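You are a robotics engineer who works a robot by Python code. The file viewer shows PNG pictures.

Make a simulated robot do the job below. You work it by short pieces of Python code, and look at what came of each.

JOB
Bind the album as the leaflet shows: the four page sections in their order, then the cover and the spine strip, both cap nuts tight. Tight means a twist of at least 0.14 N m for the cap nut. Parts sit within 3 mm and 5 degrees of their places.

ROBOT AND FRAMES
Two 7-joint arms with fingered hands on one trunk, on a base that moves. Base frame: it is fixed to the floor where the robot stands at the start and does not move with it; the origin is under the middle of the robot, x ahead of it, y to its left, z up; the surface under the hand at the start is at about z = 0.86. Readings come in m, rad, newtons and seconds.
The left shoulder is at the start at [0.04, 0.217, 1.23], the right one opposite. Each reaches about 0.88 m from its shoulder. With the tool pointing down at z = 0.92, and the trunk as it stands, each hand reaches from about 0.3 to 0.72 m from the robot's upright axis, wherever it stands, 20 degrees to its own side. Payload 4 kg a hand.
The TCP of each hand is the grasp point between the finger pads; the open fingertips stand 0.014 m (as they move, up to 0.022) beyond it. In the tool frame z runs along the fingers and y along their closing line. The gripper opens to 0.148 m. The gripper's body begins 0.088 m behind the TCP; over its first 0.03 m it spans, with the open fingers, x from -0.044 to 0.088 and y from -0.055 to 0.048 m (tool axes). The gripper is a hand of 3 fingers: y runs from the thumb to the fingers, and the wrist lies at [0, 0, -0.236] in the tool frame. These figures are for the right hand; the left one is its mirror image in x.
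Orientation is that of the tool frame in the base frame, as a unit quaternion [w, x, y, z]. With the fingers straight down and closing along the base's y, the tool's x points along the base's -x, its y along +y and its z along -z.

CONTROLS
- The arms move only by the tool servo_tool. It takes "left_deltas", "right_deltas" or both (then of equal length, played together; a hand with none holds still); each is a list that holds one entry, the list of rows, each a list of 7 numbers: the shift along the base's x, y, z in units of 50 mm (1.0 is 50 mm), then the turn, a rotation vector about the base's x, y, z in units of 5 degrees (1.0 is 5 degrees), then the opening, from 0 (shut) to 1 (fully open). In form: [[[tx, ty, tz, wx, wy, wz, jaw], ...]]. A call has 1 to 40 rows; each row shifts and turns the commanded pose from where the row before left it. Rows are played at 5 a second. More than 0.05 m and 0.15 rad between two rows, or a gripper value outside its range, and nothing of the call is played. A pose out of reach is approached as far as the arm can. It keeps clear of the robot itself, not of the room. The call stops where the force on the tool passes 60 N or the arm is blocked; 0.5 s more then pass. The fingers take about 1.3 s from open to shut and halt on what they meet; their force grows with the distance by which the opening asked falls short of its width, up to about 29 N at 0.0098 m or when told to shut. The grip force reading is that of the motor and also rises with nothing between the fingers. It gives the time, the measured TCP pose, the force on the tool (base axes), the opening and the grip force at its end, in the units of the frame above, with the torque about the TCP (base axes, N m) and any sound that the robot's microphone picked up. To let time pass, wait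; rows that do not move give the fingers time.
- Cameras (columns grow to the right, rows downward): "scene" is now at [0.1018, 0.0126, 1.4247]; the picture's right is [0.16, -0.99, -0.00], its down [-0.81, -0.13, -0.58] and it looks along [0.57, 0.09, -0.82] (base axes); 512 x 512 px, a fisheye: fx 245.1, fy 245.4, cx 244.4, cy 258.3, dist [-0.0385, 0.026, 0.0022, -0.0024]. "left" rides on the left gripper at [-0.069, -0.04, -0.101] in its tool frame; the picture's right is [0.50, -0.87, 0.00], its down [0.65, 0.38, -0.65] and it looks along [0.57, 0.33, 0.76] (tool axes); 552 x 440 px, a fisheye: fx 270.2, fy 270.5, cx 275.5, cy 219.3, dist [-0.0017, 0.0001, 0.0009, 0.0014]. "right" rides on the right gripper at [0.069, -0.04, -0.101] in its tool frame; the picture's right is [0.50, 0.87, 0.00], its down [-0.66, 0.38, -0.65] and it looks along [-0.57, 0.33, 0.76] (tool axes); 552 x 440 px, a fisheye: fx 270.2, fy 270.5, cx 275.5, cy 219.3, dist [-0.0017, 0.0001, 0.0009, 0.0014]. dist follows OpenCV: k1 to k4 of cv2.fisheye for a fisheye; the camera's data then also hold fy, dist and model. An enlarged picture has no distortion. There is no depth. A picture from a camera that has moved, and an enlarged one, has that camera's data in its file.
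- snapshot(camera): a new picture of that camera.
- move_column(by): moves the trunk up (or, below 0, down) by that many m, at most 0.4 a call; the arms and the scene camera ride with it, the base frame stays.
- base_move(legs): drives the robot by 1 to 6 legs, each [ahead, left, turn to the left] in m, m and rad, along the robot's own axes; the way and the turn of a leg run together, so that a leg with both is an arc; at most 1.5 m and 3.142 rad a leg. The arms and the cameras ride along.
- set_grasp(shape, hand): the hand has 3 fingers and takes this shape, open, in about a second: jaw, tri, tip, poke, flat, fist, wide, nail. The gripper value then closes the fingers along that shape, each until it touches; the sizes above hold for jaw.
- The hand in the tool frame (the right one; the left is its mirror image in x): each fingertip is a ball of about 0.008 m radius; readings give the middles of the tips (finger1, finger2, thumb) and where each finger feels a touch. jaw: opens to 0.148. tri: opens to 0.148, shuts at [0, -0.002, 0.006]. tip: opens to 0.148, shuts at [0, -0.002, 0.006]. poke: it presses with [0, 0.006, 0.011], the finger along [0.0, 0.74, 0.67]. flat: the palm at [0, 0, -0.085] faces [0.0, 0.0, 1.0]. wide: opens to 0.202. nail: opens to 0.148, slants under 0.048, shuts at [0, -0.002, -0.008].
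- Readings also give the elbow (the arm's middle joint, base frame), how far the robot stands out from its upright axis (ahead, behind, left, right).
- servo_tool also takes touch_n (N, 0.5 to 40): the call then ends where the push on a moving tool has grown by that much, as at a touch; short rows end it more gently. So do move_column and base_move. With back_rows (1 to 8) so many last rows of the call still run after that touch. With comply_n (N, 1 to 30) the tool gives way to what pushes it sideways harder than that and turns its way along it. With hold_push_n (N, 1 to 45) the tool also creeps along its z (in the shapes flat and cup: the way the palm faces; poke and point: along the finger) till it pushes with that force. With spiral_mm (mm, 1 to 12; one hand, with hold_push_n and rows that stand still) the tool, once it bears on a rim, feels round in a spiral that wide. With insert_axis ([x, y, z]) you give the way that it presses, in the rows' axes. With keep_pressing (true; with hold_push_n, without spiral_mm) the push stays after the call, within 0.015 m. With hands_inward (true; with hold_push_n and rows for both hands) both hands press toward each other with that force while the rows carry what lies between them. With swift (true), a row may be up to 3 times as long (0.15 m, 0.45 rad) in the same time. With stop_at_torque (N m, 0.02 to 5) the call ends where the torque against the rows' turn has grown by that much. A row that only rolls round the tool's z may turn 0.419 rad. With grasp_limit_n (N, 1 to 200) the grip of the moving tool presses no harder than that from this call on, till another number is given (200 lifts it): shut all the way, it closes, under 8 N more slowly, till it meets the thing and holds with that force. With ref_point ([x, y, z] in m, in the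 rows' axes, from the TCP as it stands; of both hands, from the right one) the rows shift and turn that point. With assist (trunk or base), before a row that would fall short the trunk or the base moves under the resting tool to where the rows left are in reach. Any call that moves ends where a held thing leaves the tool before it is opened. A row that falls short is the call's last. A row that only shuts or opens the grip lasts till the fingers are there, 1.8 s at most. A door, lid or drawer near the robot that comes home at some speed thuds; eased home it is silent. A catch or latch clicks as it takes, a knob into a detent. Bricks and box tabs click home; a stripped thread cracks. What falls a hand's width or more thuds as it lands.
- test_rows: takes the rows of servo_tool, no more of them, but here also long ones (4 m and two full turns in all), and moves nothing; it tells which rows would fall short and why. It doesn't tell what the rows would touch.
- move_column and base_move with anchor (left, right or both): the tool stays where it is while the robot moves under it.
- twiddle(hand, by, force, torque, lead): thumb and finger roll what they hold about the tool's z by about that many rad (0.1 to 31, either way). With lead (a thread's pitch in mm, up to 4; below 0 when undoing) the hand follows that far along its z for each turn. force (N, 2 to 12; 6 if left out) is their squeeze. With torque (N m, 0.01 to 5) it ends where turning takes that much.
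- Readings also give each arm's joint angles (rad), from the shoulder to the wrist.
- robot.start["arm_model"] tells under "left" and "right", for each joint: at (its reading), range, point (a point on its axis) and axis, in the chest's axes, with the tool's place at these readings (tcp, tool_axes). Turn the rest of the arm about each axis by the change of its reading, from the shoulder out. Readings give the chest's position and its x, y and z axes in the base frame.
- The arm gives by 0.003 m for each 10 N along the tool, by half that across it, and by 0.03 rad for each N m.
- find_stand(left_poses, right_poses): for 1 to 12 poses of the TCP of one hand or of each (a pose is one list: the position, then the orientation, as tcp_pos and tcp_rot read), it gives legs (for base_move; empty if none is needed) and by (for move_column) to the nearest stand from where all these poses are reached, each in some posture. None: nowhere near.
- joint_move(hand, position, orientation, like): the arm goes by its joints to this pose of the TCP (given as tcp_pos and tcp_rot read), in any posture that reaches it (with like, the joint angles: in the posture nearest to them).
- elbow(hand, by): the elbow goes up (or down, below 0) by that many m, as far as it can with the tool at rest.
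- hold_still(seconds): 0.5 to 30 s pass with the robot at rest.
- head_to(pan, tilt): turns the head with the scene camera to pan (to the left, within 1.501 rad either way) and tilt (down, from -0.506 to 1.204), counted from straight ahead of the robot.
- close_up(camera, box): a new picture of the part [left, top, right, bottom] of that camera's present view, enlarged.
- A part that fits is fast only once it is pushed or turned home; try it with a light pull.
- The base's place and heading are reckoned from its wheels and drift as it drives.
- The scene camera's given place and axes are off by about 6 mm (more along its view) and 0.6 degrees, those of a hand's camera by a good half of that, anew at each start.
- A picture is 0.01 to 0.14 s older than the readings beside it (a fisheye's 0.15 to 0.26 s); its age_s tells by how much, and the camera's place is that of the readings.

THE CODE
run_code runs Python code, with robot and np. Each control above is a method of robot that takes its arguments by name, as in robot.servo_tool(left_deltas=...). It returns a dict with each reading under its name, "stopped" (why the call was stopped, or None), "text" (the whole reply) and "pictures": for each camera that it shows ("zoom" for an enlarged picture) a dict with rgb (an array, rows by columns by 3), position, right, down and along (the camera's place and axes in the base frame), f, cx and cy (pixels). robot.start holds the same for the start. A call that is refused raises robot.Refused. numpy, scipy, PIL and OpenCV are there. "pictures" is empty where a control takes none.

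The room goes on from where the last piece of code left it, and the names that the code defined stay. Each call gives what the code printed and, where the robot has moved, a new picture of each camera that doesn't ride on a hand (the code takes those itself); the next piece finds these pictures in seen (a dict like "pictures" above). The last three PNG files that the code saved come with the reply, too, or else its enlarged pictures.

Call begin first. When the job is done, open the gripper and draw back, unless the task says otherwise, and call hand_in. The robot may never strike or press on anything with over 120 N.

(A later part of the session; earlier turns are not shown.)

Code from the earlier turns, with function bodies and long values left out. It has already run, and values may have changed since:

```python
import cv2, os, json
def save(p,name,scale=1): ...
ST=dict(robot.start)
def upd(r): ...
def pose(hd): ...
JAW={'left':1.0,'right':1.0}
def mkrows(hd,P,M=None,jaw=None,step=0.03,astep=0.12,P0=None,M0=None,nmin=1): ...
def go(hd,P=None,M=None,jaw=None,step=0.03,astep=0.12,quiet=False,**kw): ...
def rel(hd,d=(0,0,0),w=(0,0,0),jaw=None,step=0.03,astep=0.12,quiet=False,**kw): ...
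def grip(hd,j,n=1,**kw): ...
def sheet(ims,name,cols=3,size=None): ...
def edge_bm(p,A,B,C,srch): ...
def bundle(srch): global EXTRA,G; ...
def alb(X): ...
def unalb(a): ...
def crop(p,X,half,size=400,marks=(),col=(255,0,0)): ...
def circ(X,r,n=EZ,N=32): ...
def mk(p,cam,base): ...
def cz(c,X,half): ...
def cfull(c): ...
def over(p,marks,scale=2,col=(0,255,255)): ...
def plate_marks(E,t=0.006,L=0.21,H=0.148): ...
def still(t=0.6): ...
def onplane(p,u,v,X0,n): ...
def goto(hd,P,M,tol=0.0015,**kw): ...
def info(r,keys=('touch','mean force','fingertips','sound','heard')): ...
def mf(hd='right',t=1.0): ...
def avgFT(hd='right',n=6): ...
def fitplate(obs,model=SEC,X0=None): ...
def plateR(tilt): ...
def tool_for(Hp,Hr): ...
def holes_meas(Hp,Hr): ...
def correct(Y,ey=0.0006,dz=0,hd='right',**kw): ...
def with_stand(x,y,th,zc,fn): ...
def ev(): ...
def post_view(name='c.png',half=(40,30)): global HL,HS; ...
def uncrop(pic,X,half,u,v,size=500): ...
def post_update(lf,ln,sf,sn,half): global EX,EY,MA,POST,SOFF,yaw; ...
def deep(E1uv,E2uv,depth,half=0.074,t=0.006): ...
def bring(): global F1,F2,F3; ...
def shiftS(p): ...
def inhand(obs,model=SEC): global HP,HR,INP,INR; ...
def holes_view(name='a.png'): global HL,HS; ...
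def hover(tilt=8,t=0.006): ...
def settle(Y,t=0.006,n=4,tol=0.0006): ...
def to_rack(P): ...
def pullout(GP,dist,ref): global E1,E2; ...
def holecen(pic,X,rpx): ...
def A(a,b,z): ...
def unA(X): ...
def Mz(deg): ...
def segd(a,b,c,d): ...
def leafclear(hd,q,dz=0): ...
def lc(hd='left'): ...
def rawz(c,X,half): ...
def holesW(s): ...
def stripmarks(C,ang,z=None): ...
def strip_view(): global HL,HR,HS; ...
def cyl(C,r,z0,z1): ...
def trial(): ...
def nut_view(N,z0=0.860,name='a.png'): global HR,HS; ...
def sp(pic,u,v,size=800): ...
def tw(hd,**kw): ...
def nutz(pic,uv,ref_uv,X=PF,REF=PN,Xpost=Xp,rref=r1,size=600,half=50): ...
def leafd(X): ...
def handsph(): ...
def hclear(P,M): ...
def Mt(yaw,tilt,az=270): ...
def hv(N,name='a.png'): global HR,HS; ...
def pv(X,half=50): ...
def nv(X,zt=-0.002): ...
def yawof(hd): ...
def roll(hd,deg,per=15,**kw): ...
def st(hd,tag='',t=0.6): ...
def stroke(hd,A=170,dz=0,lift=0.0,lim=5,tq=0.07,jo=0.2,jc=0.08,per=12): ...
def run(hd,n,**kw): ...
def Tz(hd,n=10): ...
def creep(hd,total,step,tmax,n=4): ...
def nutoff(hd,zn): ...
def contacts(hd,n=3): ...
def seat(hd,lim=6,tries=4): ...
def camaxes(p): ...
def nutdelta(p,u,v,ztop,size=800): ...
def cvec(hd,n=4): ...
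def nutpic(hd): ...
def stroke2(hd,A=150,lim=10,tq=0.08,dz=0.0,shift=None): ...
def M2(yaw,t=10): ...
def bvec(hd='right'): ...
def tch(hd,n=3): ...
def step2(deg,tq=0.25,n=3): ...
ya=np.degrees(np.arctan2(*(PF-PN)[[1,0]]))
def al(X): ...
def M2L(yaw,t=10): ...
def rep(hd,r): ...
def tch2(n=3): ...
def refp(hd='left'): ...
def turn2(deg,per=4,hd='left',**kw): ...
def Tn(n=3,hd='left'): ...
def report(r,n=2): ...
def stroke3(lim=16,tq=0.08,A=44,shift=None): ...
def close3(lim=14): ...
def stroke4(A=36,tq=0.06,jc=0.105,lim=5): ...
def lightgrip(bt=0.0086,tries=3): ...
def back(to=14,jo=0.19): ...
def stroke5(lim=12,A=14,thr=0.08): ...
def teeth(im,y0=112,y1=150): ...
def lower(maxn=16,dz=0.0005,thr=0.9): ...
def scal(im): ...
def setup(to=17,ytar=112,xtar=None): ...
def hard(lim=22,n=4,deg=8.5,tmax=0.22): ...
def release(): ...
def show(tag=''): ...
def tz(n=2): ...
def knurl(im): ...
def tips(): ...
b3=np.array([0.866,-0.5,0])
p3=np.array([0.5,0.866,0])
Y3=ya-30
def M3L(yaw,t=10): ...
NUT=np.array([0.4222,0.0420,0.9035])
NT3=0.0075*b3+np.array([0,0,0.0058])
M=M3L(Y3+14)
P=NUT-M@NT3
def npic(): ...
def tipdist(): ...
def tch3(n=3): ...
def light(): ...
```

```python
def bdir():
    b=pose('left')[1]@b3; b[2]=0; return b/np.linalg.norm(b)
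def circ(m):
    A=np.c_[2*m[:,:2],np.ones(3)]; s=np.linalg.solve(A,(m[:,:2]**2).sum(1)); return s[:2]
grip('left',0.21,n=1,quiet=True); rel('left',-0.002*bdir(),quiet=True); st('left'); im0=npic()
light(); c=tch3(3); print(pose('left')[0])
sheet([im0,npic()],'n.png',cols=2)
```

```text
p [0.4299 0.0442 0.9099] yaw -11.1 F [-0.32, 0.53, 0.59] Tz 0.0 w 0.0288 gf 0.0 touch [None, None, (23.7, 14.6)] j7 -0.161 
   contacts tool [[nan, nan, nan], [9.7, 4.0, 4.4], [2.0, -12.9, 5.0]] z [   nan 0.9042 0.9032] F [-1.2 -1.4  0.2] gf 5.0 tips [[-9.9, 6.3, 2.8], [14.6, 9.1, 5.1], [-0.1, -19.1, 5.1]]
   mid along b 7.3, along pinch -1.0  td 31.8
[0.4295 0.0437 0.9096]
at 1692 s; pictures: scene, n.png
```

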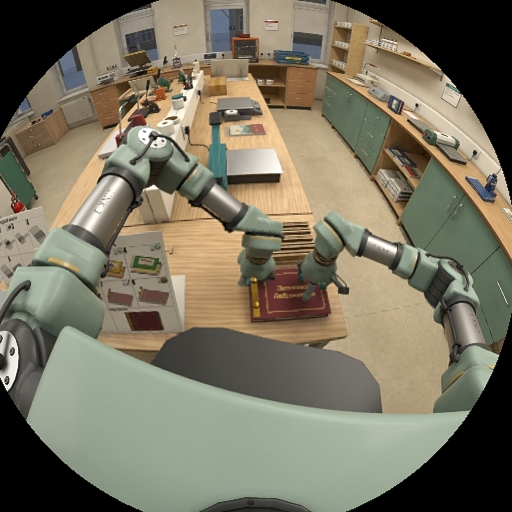

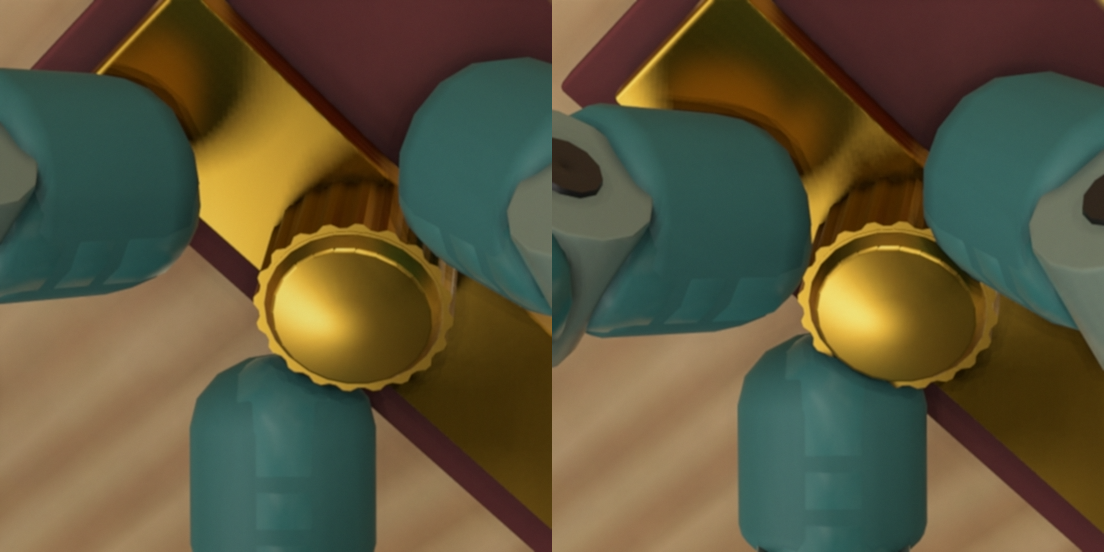

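```python
def hard(lim=20,n=4,deg=7.5,tmax=0.22):
    grip('left',0.0,n=2,quiet=True,grasp_limit_n=10)
    r=grip('left',0.0,n=3,quiet=True,grasp_limit_n=lim); print('gf',ST['left_finger_force'],'td %.1f'%tipdist(),ST['left_force']); tips()
    ims=[npic()]; out=[]
    if tipdist()<25.5: return ims,out
    for k in range(n):
        r=turn2(-deg,per=deg/2); t,F,tc=report(r,1); ims.append(npic()); tips(); out.append(t)
        if abs(F[2])>4 or t>tmax or tipdist()<25.5: break
    return ims,out
ims,out=hard(); bad=release(); print(bad); ims.append(npic())
sheet(ims,'n.png',cols=3)
```

```text
gf 0.0 td 20.0 [3.2, -2.2, 4.0]
  tips [[-3.1, -1.1, -0.6], [1.2, 6.3, -1.1], [0.1, -13.1, 3.7]] ang [-160.   79.  -90.]
left t=1695.1 p [0.4336 0.0462 0.9125] F [2.6, 1.2, 3.9] w 0.0075 gf 19.6  STOP:stopped in row 1 (left hand): the held thing left the tool; the commanded pose is now the measured one
True
at 1697 s; pictures: scene, n.png
```

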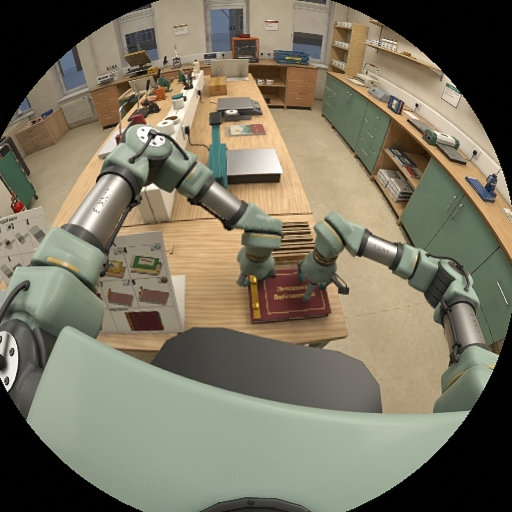

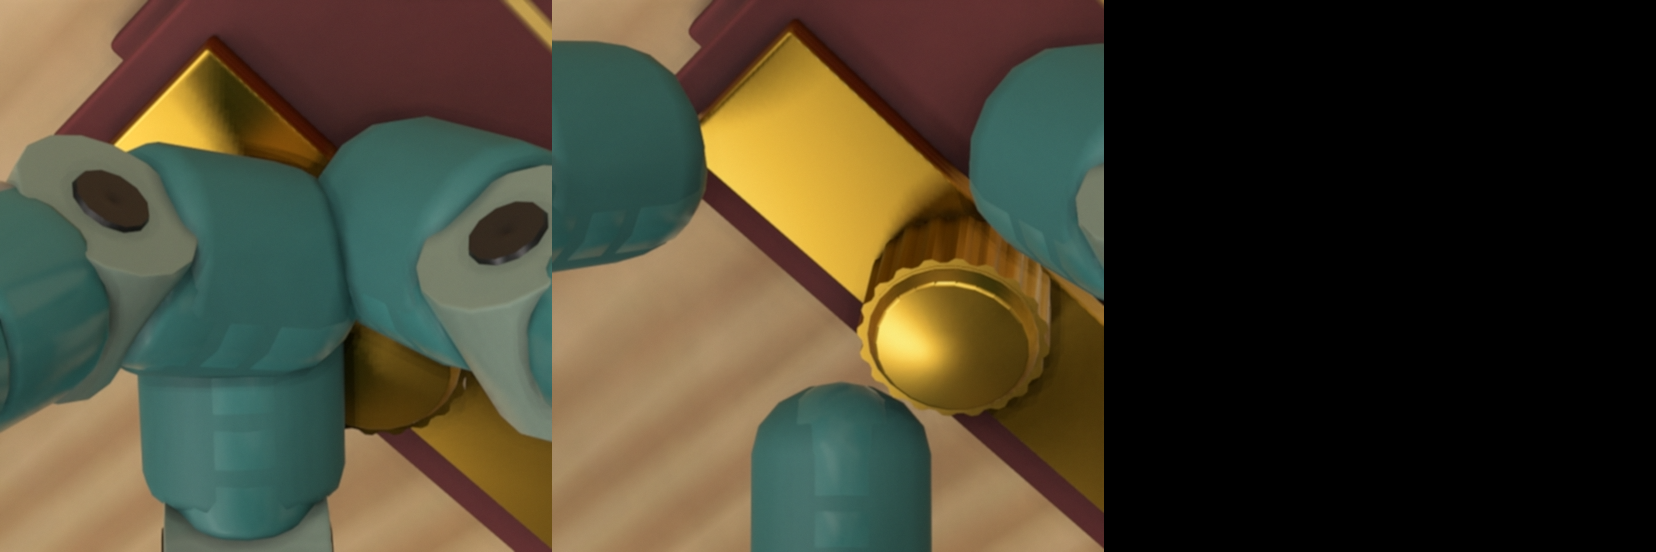

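```python
st('left'); st('right')
P=pose('left')[0]; tgt=np.array([0.4283,0.0432,0.9125]); print(tgt-P)
rel('left',(tgt-P)*np.array([1,1,0]),step=0.003,quiet=True); rel('left',(0,0,(tgt-P)[2]),step=0.003,quiet=True); lower(); rel('left',(0,0,0.0002),quiet=True)
im0=npic()
def centre(n=3):
    grip('left',0.16,n=1,quiet=True,grasp_limit_n=5); grip('left',0.12,n=1,quiet=True,grasp_limit_n=5); grip('left',0.09,n=2,quiet=True,grasp_limit_n=5)
    m=tch('left',n)
    if np.isnan(m).any(): print('   not three'); return None
    c=np.r_[circ(m),0]; print('   nut centre b %.1f p %.1f td %.1f w %.4f'%(c@b3*1e3,c@p3*1e3,tipdist(),ST['left_width'])); return c
c=centre(4)
sheet([im0,npic()],'n.png',cols=2)
```

```text
p [0.4334 0.0459 0.9125] yaw -11.0 F [-0.11, 0.44, -0.04] Tz 0.02 w 0.0314 gf 0.0 touch None j7 -0.166 
 p [ 0.4001 -0.1223  0.9077] yaw 4.8 F [-1.78, 0.91, 13.13] Tz 0.04 w 0.0495 gf 0.0 touch [(33.4, 15.8), (33.9, 15.0), (35.9, 15.2)] j7 2.011 
[-0.0051 -0.0027  0.    ]
touch after 5 [0.4277 0.0414 0.9089] [ 0.4 -0.2  1.6] [None, None, [0.0054, -0.0254, 0.0145]]
   contacts tool [[nan, nan, nan], [11.6, 6.5, 5.0], [nan, nan, nan]] z [   nan 0.9037    nan] F [-0.3  0.9  4. ] gf 2.6 tips [[-11.0, 6.9, 4.0], [14.1, 9.9, 4.7], [-0.5, -16.2, 3.8]]
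   not three
at 1710 s; pictures: scene, n.png
```

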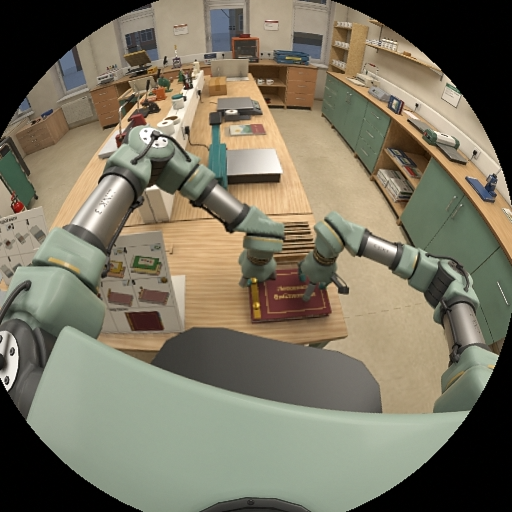

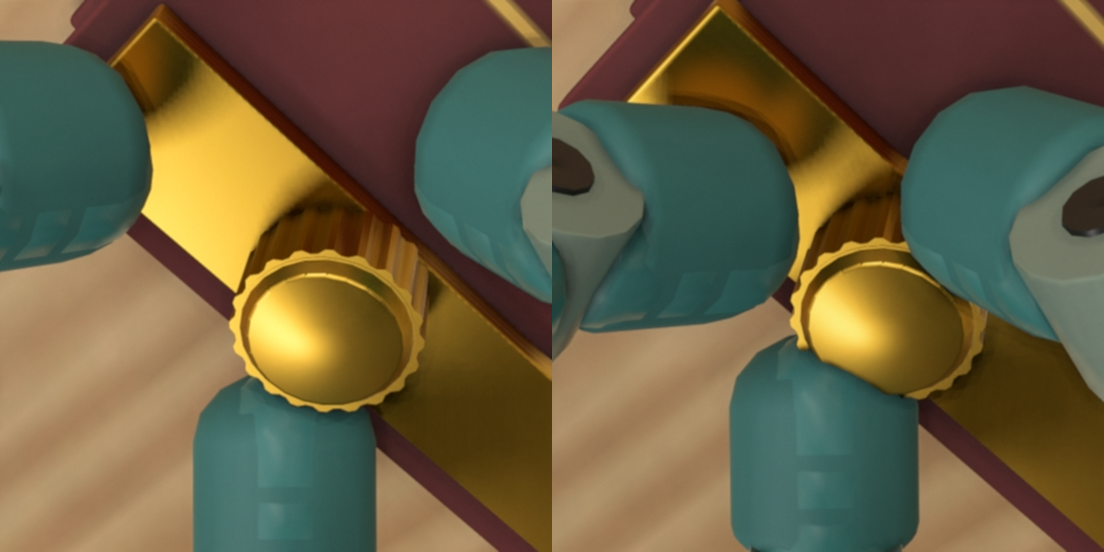

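```python
grip('left',0.21,n=1,quiet=True)
from scipy.ndimage import gaussian_filter, map_coordinates
def findnut(im,guess=(338,305),rng=60,dbg=None):
    g=gaussian_filter(np.log(im.astype(float).mean(2)+10),1.5); gy,gx=np.gradient(g)
    th=np.linspace(0,2*np.pi,90,endpoint=False); best=(0,None)
    xs=np.arange(guess[0]-rng,guess[0]+rng+1,1.5); ys=np.arange(guess[1]-rng,guess[1]+rng+1,1.5); X,Y=np.meshgrid(xs,ys)
    for a,b,ph in [(77,64,0.2),(78,66,0.2),(76,63,0.2),(77,64,0.35)]:
        c,s=np.cos(ph),np.sin(ph); ex=a*np.cos(th)*c-b*np.sin(th)*s; ey=a*np.cos(th)*s+b*np.sin(th)*c
        nx=b*np.cos(th)*c-a*np.sin(th)*s; ny=b*np.cos(th)*s+a*np.sin(th)*c; nn=np.hypot(nx,ny); nx/=nn; ny/=nn
        co=[Y[...,None]+ey,X[...,None]+ex]
        v=np.abs(map_coordinates(gx,co,order=1)*nx+map_coordinates(gy,co,order=1)*ny); S=np.sqrt(np.minimum(v,0.08)).mean(-1)
        i=np.unravel_index(S.argmax(),S.shape)
        if S[i]>best[0]: best=(S[i],(X[i],Y[i]),a,b,ph)
    if dbg is not None: cv2.ellipse(dbg,(int(best[1][0]),int(best[1][1])),(best[2],best[3]),np.degrees(best[4]),0,360,(255,0,0),1)
    return np.array(best[1])
J3=10.3*np.array([[0.868,-0.503],[0.373,0.654]])
def servo(tg=(338,301),tol=4,n=4):
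    for k in range(n):
        im=npic(); d=im.copy(); u=findnut(im,dbg=d); e=np.linalg.solve(J3,u-np.array(tg)); print('   nut px',u,'err b,p',e.round(1))
        if np.linalg.norm(u-np.array(tg))<tol or k==n-1: break
        v=pose('left')[1]@(e[0]*b3+e[1]*p3)*1e-3; v[2]=0; rel('left',np.clip(v,-0.004,0.004)*0.9,quiet=True)
    return d
d0=im0.copy(); print(findnut(im0,dbg=d0))
d=servo(); st('left')
sheet([d0,d],'n.png',cols=2)
```

```text
[326.  339.5]
   nut px [330.5 327.5] err b,p [1.1 3.3]
   nut px [341. 308.] err b,p [0.7 0.6]
   nut px [336.5 300.5] err b,p [-0.2  0. ]
 p [0.4247 0.0443 0.9097] yaw -10.9 F [-0.14, -0.45, 0.54] Tz 0.01 w 0.0309 gf 0.0 touch [None, None, (25.4, 14.7)] j7 -0.131
at 1713 s; pictures: scene, n.png
```

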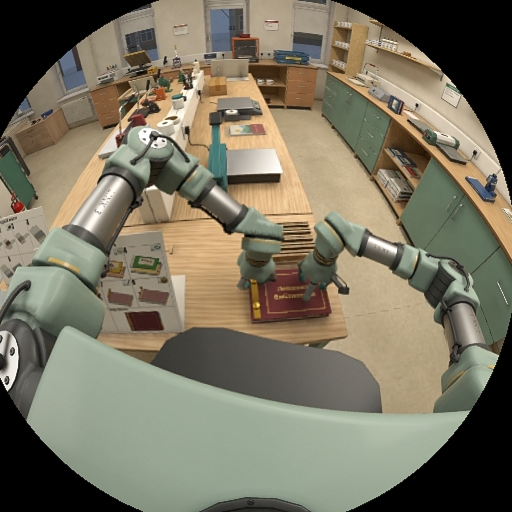

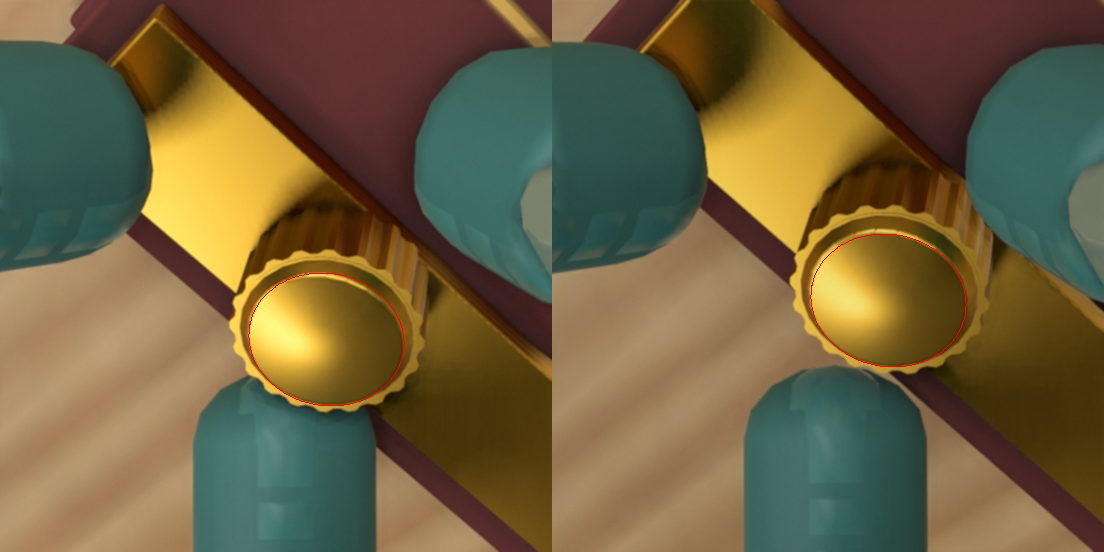

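```python
d=servo((338,308),tol=3.5)
def line(tag):
    tc=ST.get('left_touch'); r=upd(robot.hold_still(seconds=0.5)); tc=r.get('left_touch')
    print(tag,'gf',ST['left_finger_force'],'w',ST['left_width'],'td %.1f'%tipdist(),'F',ST['left_mean force'],None if tc is None else [None if c is None else (np.array(c)*1e3).round(1).tolist() for c in tc]); tips()
ims=[d]
for j,lim in [(0.16,5),(0.12,5),(0.095,9),(0.07,13)]:
    grip('left',j,n=1,quiet=True,grasp_limit_n=lim); line('j %.3f'%j)
    if j<0.13: ims.append(npic()); print('    ',findnut(ims[-1]))
    if tipdist()<26 or ST['left_mean force'][2]>3: break
sheet(ims,'n.png',cols=4,size=440)
```

```text
nut px [335.  297.5] err b,p [-0.9 -1. ]
   nut px [344. 308.] err b,p [ 0.5 -0.3]
   nut px [339.5 311. ] err b,p [0.3 0.3]
j 0.160 gf 2.8 w 0.0238 td 31.0 F [-0.81, -0.01, 0.43] [None, [11.8, 3.6, 4.9], [2.8, -12.9, 5.2]]
  tips [[-11.5, 7.1, 3.5], [14.9, 9.6, 4.5], [0.3, -17.7, 5.4]] ang [148.  33. -89.]
j 0.120 gf 5.3 w 0.0221 td 31.0 F [-1.36, -0.47, 0.52] [None, [10.4, 4.0, 4.6], [3.5, -13.3, 4.3]]
  tips [[-9.7, 5.8, 3.5], [14.9, 9.6, 4.5], [0.3, -17.7, 5.4]] ang [149.  33. -89.]
     [332.  309.5]
j 0.095 gf 5.9 w 0.0211 td 30.1 F [-1.18, -0.39, 0.74] [[-2.3, 2.7, 6.4], [10.8, 4.6, 5.1], [1.5, -11.4, 4.9]]
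  tips [[-9.5, 5.2, 2.2], [14.2, 9.0, 5.0], [0.3, -17.7, 5.4]] ang [151.  32. -89.]
     [333.5 309.5]
j 0.070 gf 13.1 w 0.0218 td 28.2 F [0.73, -1.17, 2.34] [[-2.9, 2.3, 5.0], [11.2, 3.5, 5.0], [2.7, -11.5, 5.0]]
  tips [[-7.0, 5.6, 2.2], [14.5, 7.4, 5.0], [0.7, -17.2, 5.1]] ang [141.  27. -88.]
     [335.  309.5]
at 1721 s; pictures: scene, n.png
```

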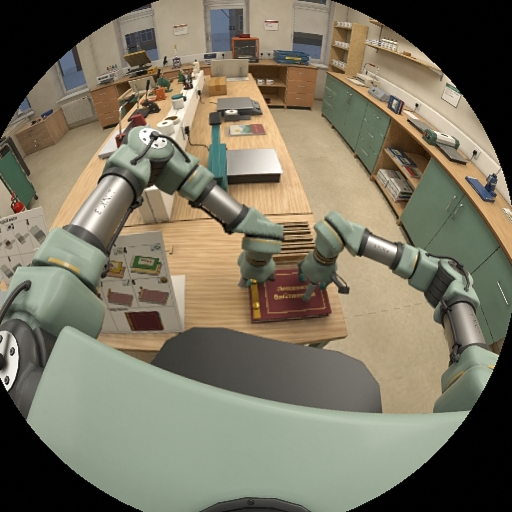

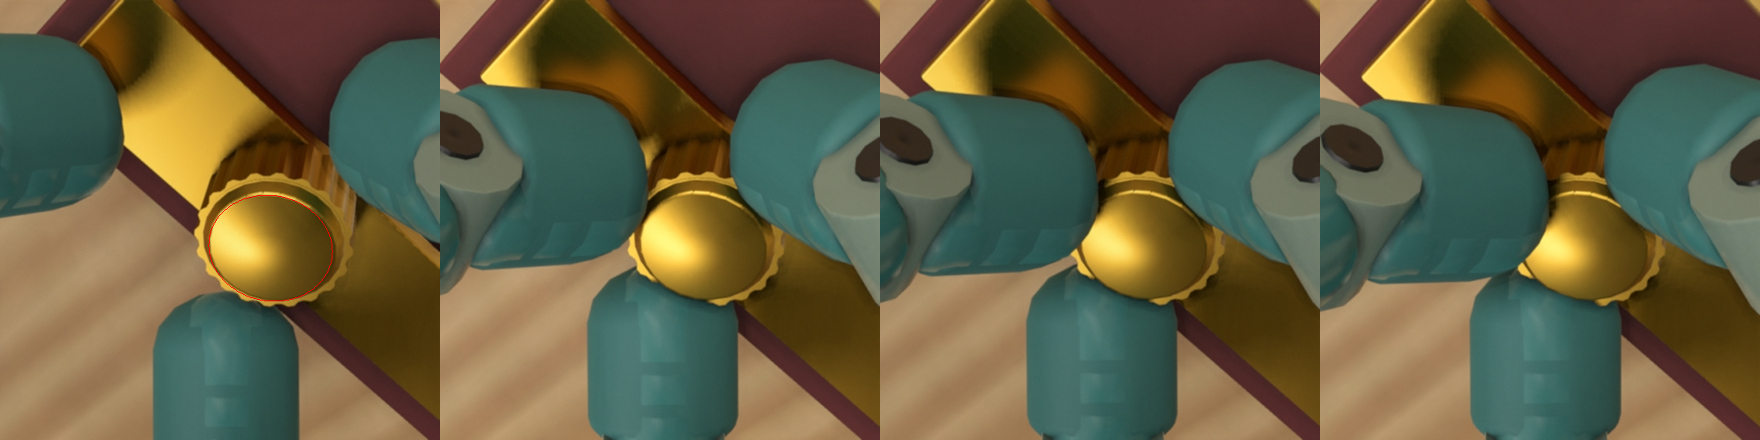

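```python
def phase(im,u=None,N=20):
    if u is None: u=findnut(im,(335,309),20)
    g=gaussian_filter(im.astype(float).mean(2),1.0); th=np.radians(np.arange(-125,-70,1.0)); a,b,ph=96,83,0.2
    c,s=np.cos(ph),np.sin(ph); V=0
    for k in (-3,-1.5,0,1.5,3):
        ex=(a+k)*np.cos(th)*c-(b+k)*np.sin(th)*s; ey=(a+k)*np.cos(th)*s+(b+k)*np.sin(th)*c
        V=V+map_coordinates(g,[u[1]-7+ey,u[0]+ex],order=1)
    V=V-np.polyval(np.polyfit(th,V,1),th); z=(V*np.hanning(len(th))*np.exp(-1j*N*th)).sum()
    return u,round(float(-np.degrees(np.angle(z))/N),1),round(float(abs(z)/len(th)),1)
ims=[npic()]; print(phase(ims[0]))
for j,lim in [(0.07,13),(0.045,17),(0.045,17),(0.02,20)]:
    JAW['left']=j
    r=turn2(-7.5,per=3.75,grasp_limit_n=lim); t,F,tc=report(r,1); tips(); ims.append(npic()); print('    ',phase(ims[-1]),'td %.1f'%tipdist())
    if abs(F[2])>5 or t>0.22 or tipdist()<25.5: break
bad=release(); print(bad); ims.append(npic()); print(phase(ims[-1]))
sheet(ims,'n.png',cols=3)
```

```text
(array([336., 310.]), -7.7, 23.9)
  yaw -18.3 [0.4252 0.0436 0.9082] T0 0.01 Tn 0.054 F [0.2 0.4 2.4] gf 13.1 [[-2.1, 3.0, 5.5], [11.9, 4.1, 5.7], [1.9, -11.8, 4.4]]  
  tips [[-7.0, 5.6, 2.2], [14.5, 7.4, 5.0], [0.7, -17.2, 5.1]] ang [141.  27. -88.]
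     (array([337.5, 313. ]), 2.6, 28.2) td 28.2
  yaw -26.2 [0.425  0.0426 0.9087] T0 0.00 Tn -0.013 F [-1.6  0.9  3.7] gf 16.5 [[-3.3, 2.6, 4.6], [11.7, 3.1, 5.0], [0.5, -12.1, 5.0]]  
  tips [[-5.7, 5.0, 1.8], [13.3, 7.2, 4.7], [0.7, -17.2, 5.1]] ang [139.  28. -88.]
     (array([339., 301.]), 7.8, 26.2) td 27.5
  yaw -33.2 [0.425  0.0419 0.9096] T0 0.06 Tn 0.105 F [-1.6  0.8  3.6] gf 17.1 [[-4.2, 2.7, 7.6], [11.2, 3.6, 5.8], [0.7, -11.3, 5.6]]  
  tips [[-5.8, 3.9, 2.3], [14.9, 6.6, 4.4], [-0.3, -16.3, 4.9]] ang [146.  24. -91.]
     (array([336., 298.]), 3.4, 29.2) td 27.5
  yaw -40.7 [0.4242 0.041  0.9093] T0 0.11 Tn 0.144 F [-2.1  0.9  3. ] gf 19.7 [[-3.7, 3.1, 7.3], [10.6, 3.9, 5.6], [0.9, -11.6, 5.2]]  
  tips [[-6.4, 5.2, 1.3], [13.5, 6.9, 4.4], [0.4, -15.5, 3.3]] ang [141.  27. -89.]
     (array([334.5, 296.5]), 3.4, 28.5) td 26.0
False
(array([315., 298.]), 8.9, 40.0)
at 1729 s; pictures: scene, n.png
```

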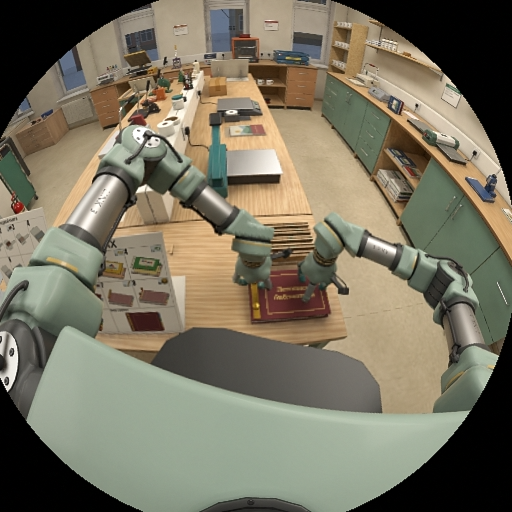

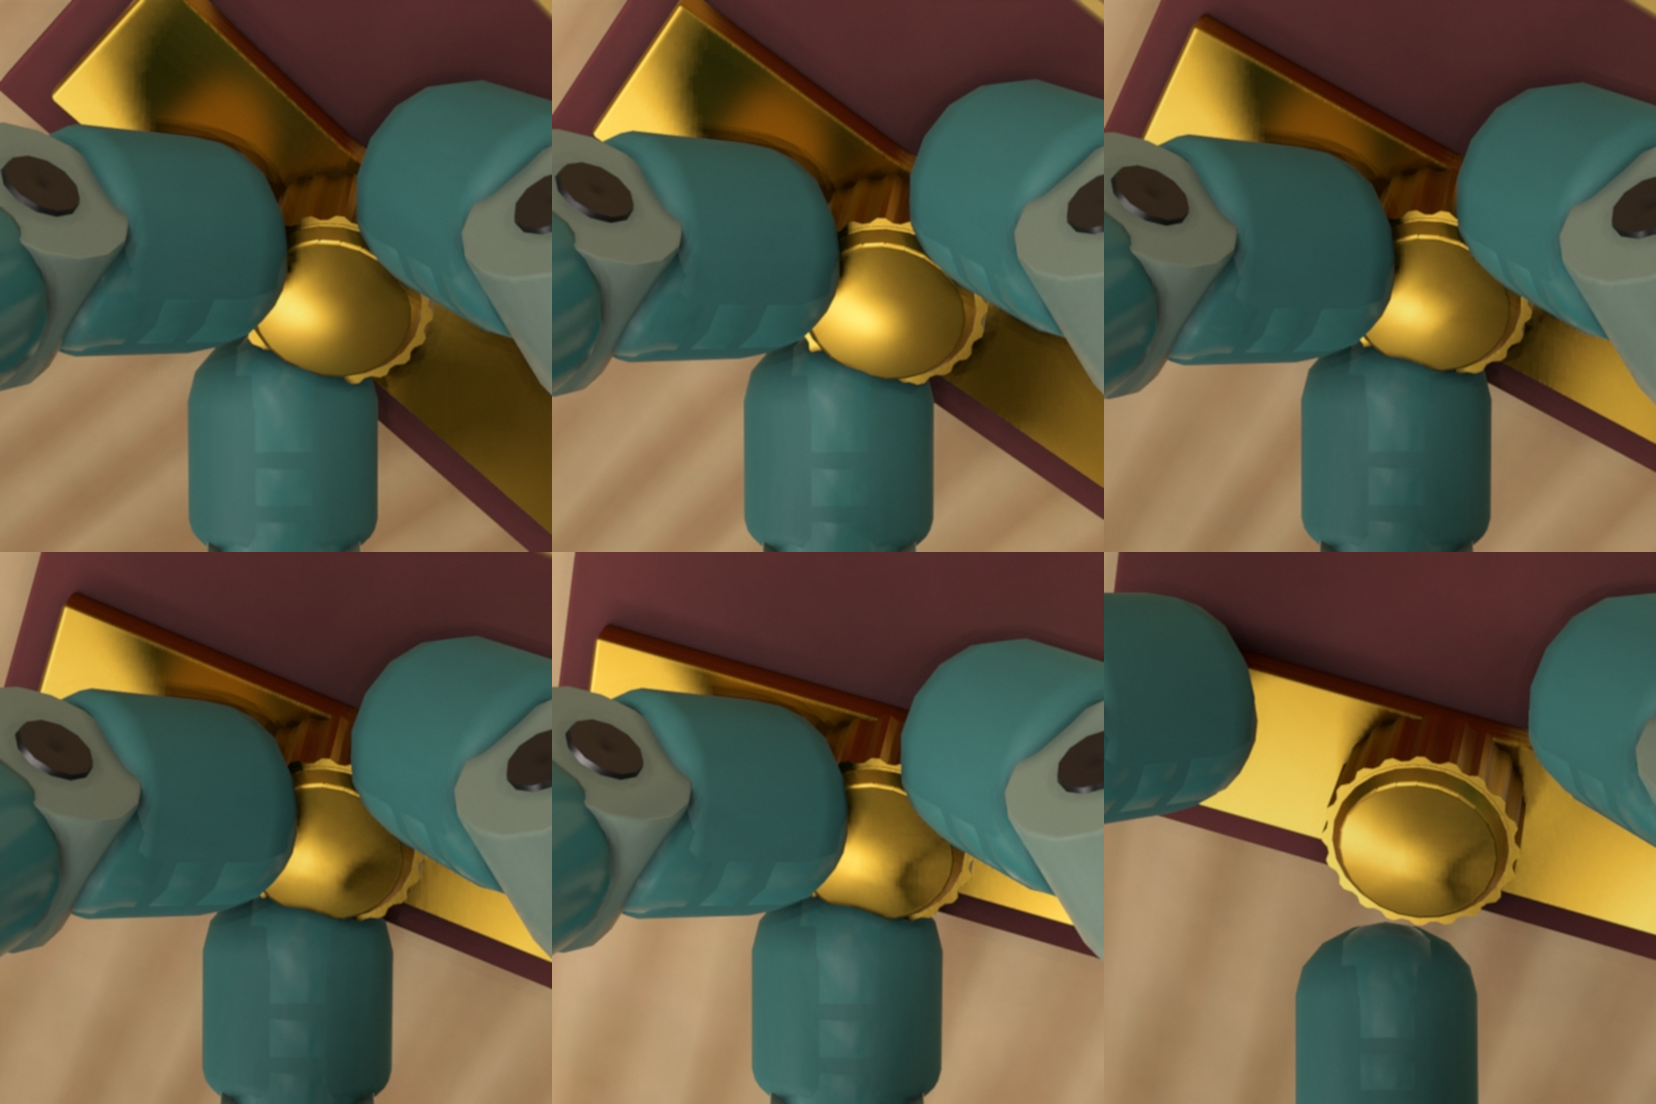

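```python
NT=0.006*b3+np.array([0,0,0.0058])
def prep(to=16,tg=(338,308)):
    grip('left',0.21,n=1,quiet=True); rel('left',(0,0,0.0012),quiet=True)
    turn2(Y3+to-yawof('left'),per=6)
    servo((tg[0],tg[1]-7),tol=6,n=2); lower(8,thr=0.7); rel('left',(0,0,0.0002),quiet=True); return servo(tg,tol=3.6,n=4)
def squeeze(steps=((0.16,5),(0.12,5),(0.095,9),(0.07,13),(0.045,17),(0.02,20))):
    for j,lim in steps:
        r=grip('left',j,n=1,quiet=True,grasp_limit_n=lim)
        print('  j',j,'gf',ST['left_finger_force'],'td %.1f'%tipdist(),ST['left_force'],end=';')
        if r['stopped'] or tipdist()<25.5: print(); return False
    print(); return True
def drive(n=4,deg=8,tmax=0.24,nn=(1,1,2,2,2,2)):
    ims=[npic()]; print('    ',phase(ims[0])); out=[]
    for k in range(n):
        r=turn2(-deg,per=deg/2); t,F,tc=report(r,nn[k]); ims.append(npic()); print('    ',phase(ims[-1]),'td %.1f'%tipdist()); out.append(t)
        if r['stopped'] or abs(F[2])>5.5 or t>tmax or tipdist()<25: break
    return ims,out
def release():
    bad=tipdist()<25
    if bad: rel('left',(0,0,0.003),quiet=True)
    grip('left',0.21,n=1,quiet=True); return bad
d=prep(); ims=[]
if squeeze(): ims,out=drive()
print(release()); ims.append(npic())
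sheet([d]+ims,'n.png',cols=4,size=440)
```

```text
nut px [326.  303.5] err b,p [-0.8  0.9]
   nut px [330.5 305. ] err b,p [-0.4  0.8]
touch after 1 [0.4256 0.0449 0.9103] [ 0.2 -0.   2. ] [None, None, [0.0042, -0.0245, 0.0145]]
   nut px [338. 302.] err b,p [-0.4 -0.7]
   nut px [342.5 303.5] err b,p [ 0.1 -0.7]
   nut px [335. 308.] err b,p [-0.3  0.1]
  j 0.16 gf 3.3 td 32.1 [-1.0, 0.5, 0.1];  j 0.12 gf 3.4 td 32.1 [-1.7, 0.6, 1.0];  j 0.095 gf 9.3 td 30.3 [-1.3, 1.7, 1.2];  j 0.07 gf 13.3 td 29.0 [-1.5, 0.4, 0.4];  j 0.045 gf 17.0 td 28.3 [-2.2, 1.0, 0.9];  j 0.02 gf 20.3 td 23.3 [-1.1, 0.6, 5.1];
True
at 1743 s; pictures: scene, n.png
```

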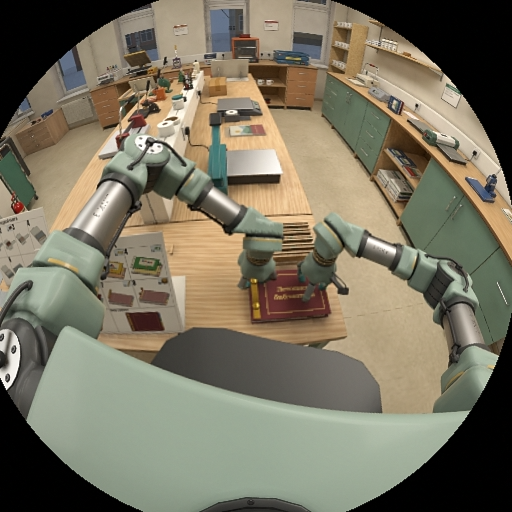

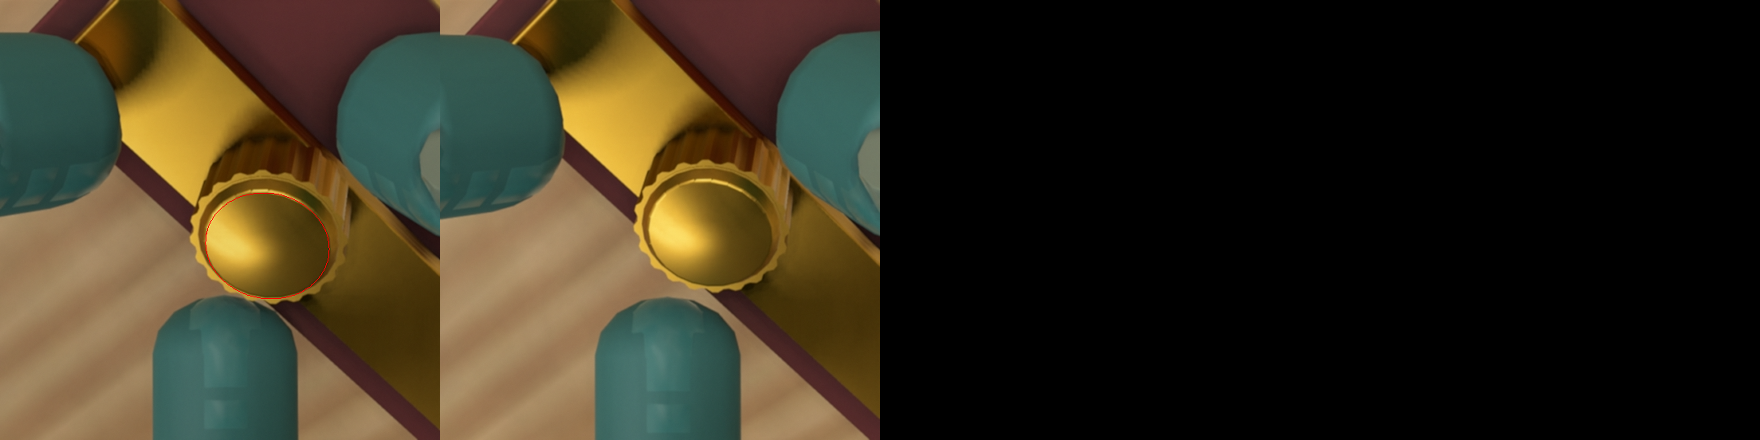

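```python
def prep(to=16,tg=(338,310),pre=2.0):
    grip('left',0.21,n=1,quiet=True); rel('left',(0,0,0.0015),quiet=True)
    turn2(Y3+to-yawof('left'),per=6)
    servo((tg[0],tg[1]-9),tol=6,n=2); lower(14,thr=0.7); d=servo(tg,tol=3.6,n=4)
    for k in range(5):
        T,F=Tz('left',1)
        if F[2]>pre: break
        rel('left',(0,0,-0.0004),quiet=True)
    print('   preload',F.round(1),findnut(npic())); return d
S17=((0.16,5),(0.12,5),(0.095,9),(0.07,13),(0.045,17.5))
d=prep(); ims=[]
if squeeze(S17): tips(); ims,out=drive(n=5,deg=7)
print(release()); ims.append(npic())
sheet([d]+ims,'n.png',cols=4,size=440)
```

```text
nut px [333.5 287. ] err b,p [-1.3 -1.3]
   nut px [335. 287.] err b,p [-1.2 -1.4]
touch after 11 [0.4284 0.0427 0.9104] [-0.5 -0.5  2.2] [None, None, [0.0056, -0.0248, 0.0153]]
   nut px [333.5 320. ] err b,p [0.3 1.3]
   nut px [333.5 320. ] err b,p [0.3 1.3]
   nut px [336.5 309.5] err b,p [-0.2  0. ]
   preload [-0.1 -0.1  2.3] [339.5 306.5]
  j 0.16 gf 2.1 td 30.6 [-0.2, -1.6, 0.7];  j 0.12 gf 4.6 td 29.7 [-2.1, -1.8, 3.1];  j 0.095 gf 9.4 td 29.7 [-1.1, -1.9, 1.9];  j 0.07 gf 13.2 td 29.5 [-1.8, -1.9, 1.5];  j 0.045 gf 18.1 td 28.9 [-1.9, -2.3, 2.6];
  tips [[-4.6, 4.1, 1.0], [13.5, 8.2, 5.1], [-0.3, -17.2, 6.6]] ang [138.  31. -91.]
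     (array([339., 307.]), 3.0, 11.7)
  yaw -16.5 [0.4274 0.044  0.9104] T0 0.11 Tn 0.113 F [-1.1 -2.1  3.4] gf 17.6 [[-2.8, 1.1, 7.0], [9.8, 3.5, 5.3], [1.4, -13.7, 6.2]]  
     (array([337.5, 302.5]), -2.7, 22.4) td 28.3
  yaw -23.2 [0.4274 0.0429 0.9081] T0 0.12 Tn 0.165 F [-0.9 -1.4  5. ] gf 18.1 [[-3.0, 3.6, 6.9], [9.7, 4.4, 4.8], [2.4, -13.7, 5.1]]  
     (array([340.5, 298. ]), 8.7, 24.2) td 27.2
  yaw -30.2 [0.4276 0.0425 0.9081] T0 0.15 Tn 0.142 F [-0.4 -1.8  4.2] gf 17.0 [[-2.3, 2.8, 7.3], [9.8, 3.8, 4.7], [2.1, -13.3, 6.5]]  
     (array([340.5, 295. ]), 8.1, 22.0) td 27.2
  yaw -37.7 [0.4253 0.04   0.9127] T0 0.04 Tn 0.009 F [-3.9 -4.  12.4] gf 17.6 [[-4.2, 3.2, 9.7], [13.4, 4.1, 12.0], [2.1, -7.7, 6.7]]  
     (array([349.5, 289. ]), -2.5, 0.2) td 21.3
True
at 1773 s; pictures: scene, n.png
```

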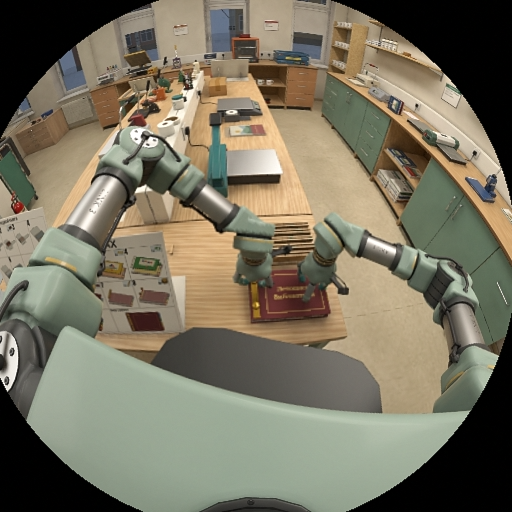

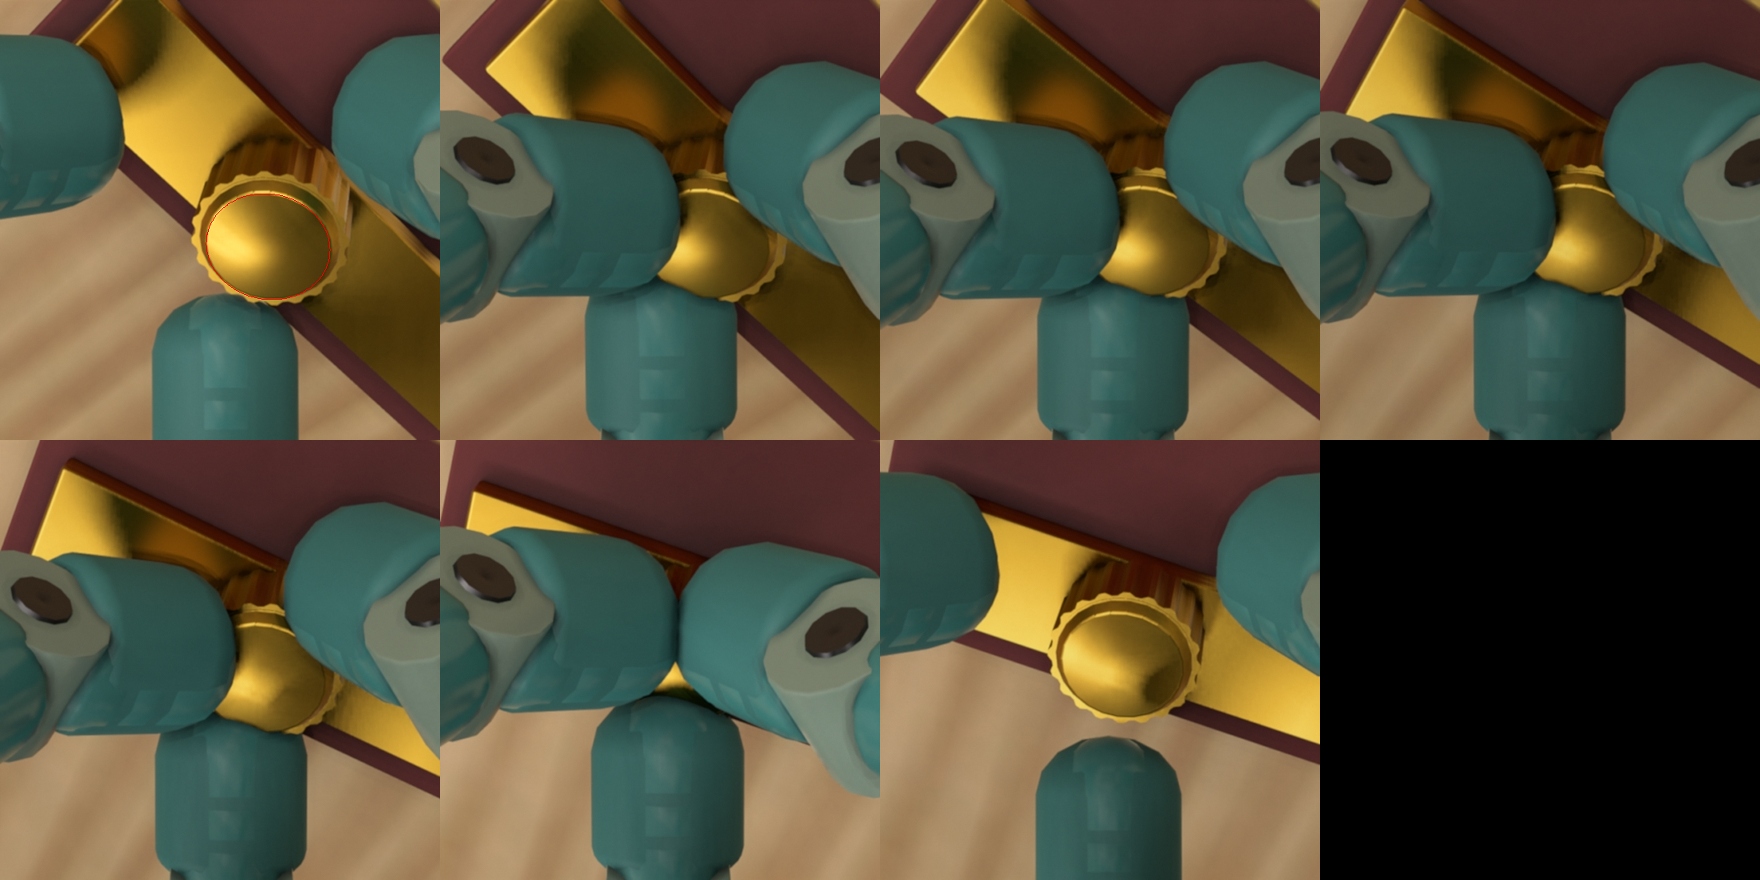

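```python
def squeezeP(push=10,steps=((0.095,9),(0.07,13),(0.045,17),(0.02,20))):
    grip('left',0.16,n=1,quiet=True,grasp_limit_n=5); grip('left',0.12,n=1,quiet=True,grasp_limit_n=5)
    grip('left',0.12,n=6,quiet=True,hold_push_n=push,keep_pressing=True); print('  push',ST['left_force'],'td %.1f'%tipdist(),ST.get('left_touch')); tips()
    for j,lim in steps:
        r=grip('left',j,n=2,quiet=True,grasp_limit_n=lim,hold_push_n=push,keep_pressing=True)
        print('  j',j,'gf',ST['left_finger_force'],'td %.1f'%tipdist(),ST['left_force'],end=';')
        if r['stopped'] or tipdist()<25: print(); return False
    print(); tips(); return True
def driveP(push=10,n=4,deg=8,tmax=0.33,nn=(1,1,1,2,2,2)):
    ims=[npic()]; print('    ',phase(ims[0])); out=[]
    for k in range(n):
        r=turn2(-deg,per=deg/2,hold_push_n=push,keep_pressing=True); t,F,tc=report(r,nn[k]); ims.append(npic()); print('    ',phase(ims[-1]),'td %.1f'%tipdist()); out.append(t)
        if r['stopped'] or t>tmax or tipdist()<25: break
    return ims,out
def releaseP():
    bad=tipdist()<25
    grip('left',0.12,n=1,quiet=True,grasp_limit_n=5) if not bad else None
    rel('left',(0,0,0.003),quiet=True,jaw=0.21 if not bad else None); grip('left',0.21,n=1,quiet=True); return bad
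d=prep(to=15,pre=0.7); ims=[]
if squeezeP(): ims,out=driveP()
print(releaseP()); ims.append(npic()); st('left'); st('right')
sheet([d]+ims,'n.png',cols=4,size=440)
```

```text
nut px [333.5 282.5] err b,p [-1.6 -1.8]
   nut px [336.5 293. ] err b,p [-0.6 -0.8]
touch after 8 [0.428  0.0439 0.9093] [0.4 0.2 2.7] [None, None, [0.005, -0.0239, 0.0149]]
   nut px [329.  312.5] err b,p [-0.6  0.7]
   nut px [338. 311.] err b,p [0.1 0.1]
   preload [-0.5  0.8  2.6] [342.5 314. ]
  push [-2.4, -2.4, 9.1] td 32.0 [None, [0.0125, 0.0054, 0.0048], [0.0051, -0.0181, 0.0118]]
  tips [[-11.7, 6.2, 2.9], [14.9, 10.3, 4.0], [0.0, -18.0, 3.7]] ang [152.  35. -90.]
  j 0.095 gf 8.9 td 26.8 [8.6, -1.3, 9.4];  j 0.07 gf 10.8 td 27.2 [7.5, -2.1, 8.7];  j 0.045 gf 16.7 td 28.0 [6.3, -2.1, 11.5];  j 0.02 gf 20.2 td 28.0 [6.2, -1.8, 11.2];
  tips [[-3.6, 1.7, 1.0], [6.2, 13.6, 3.9], [-0.7, -13.5, 3.7]] ang [155.  65. -93.]
     (array([318. , 329.5]), 1.9, 14.6)
  yaw -18.1 [0.4355 0.0423 0.9069] T0 0.16 Tn 0.119 F [ 6.1 -1.5 11.2] gf 20.0 [None, None, [5.8, -14.4, 14.5]]  
     (array([315. , 329.5]), 4.8, 13.4) td 28.0
  yaw -25.8 [0.4346 0.0411 0.907 ] T0 0.21 Tn 0.177 F [ 7.1 -2.4 11.1] gf 19.8 [None, None, [5.7, -14.2, 13.0]]  
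     (array([315. , 329.5]), 5.9, 11.2) td 28.7
  yaw -33.7 [0.4355 0.0403 0.9067] T0 0.32 Tn 0.293 F [ 8.8 -2.3 13.1] gf 20.0 [None, None, [4.7, -14.3, 14.7]]  
     (array([316.5, 329.5]), 4.0, 10.1) td 29.5
  yaw -41.8 [0.4351 0.0393 0.9095] T0 0.55 Tn 0.274 F [ 9.7 -4.8 13.4] gf 16.3 None  
     (array([355.5, 326.5]), -0.8, 1.5) td 29.7
False
 p [0.4317 0.0419 0.9091] yaw -42.3 F [0.54, 0.38, 11.24] Tz 0.04 w 0.0307 gf 0.1 touch [None, None, (26.2, 14.7)] j7 -0.623 
 p [ 0.403  -0.1253  0.906 ] yaw 4.5 F [-0.44, -0.36, 11.66] Tz -0.06 w 0.0521 gf 0.1 touch [(34.8, 15.0), (32.8, 14.6), None] j7 2.009
at 1803 s; pictures: scene, n.png
```

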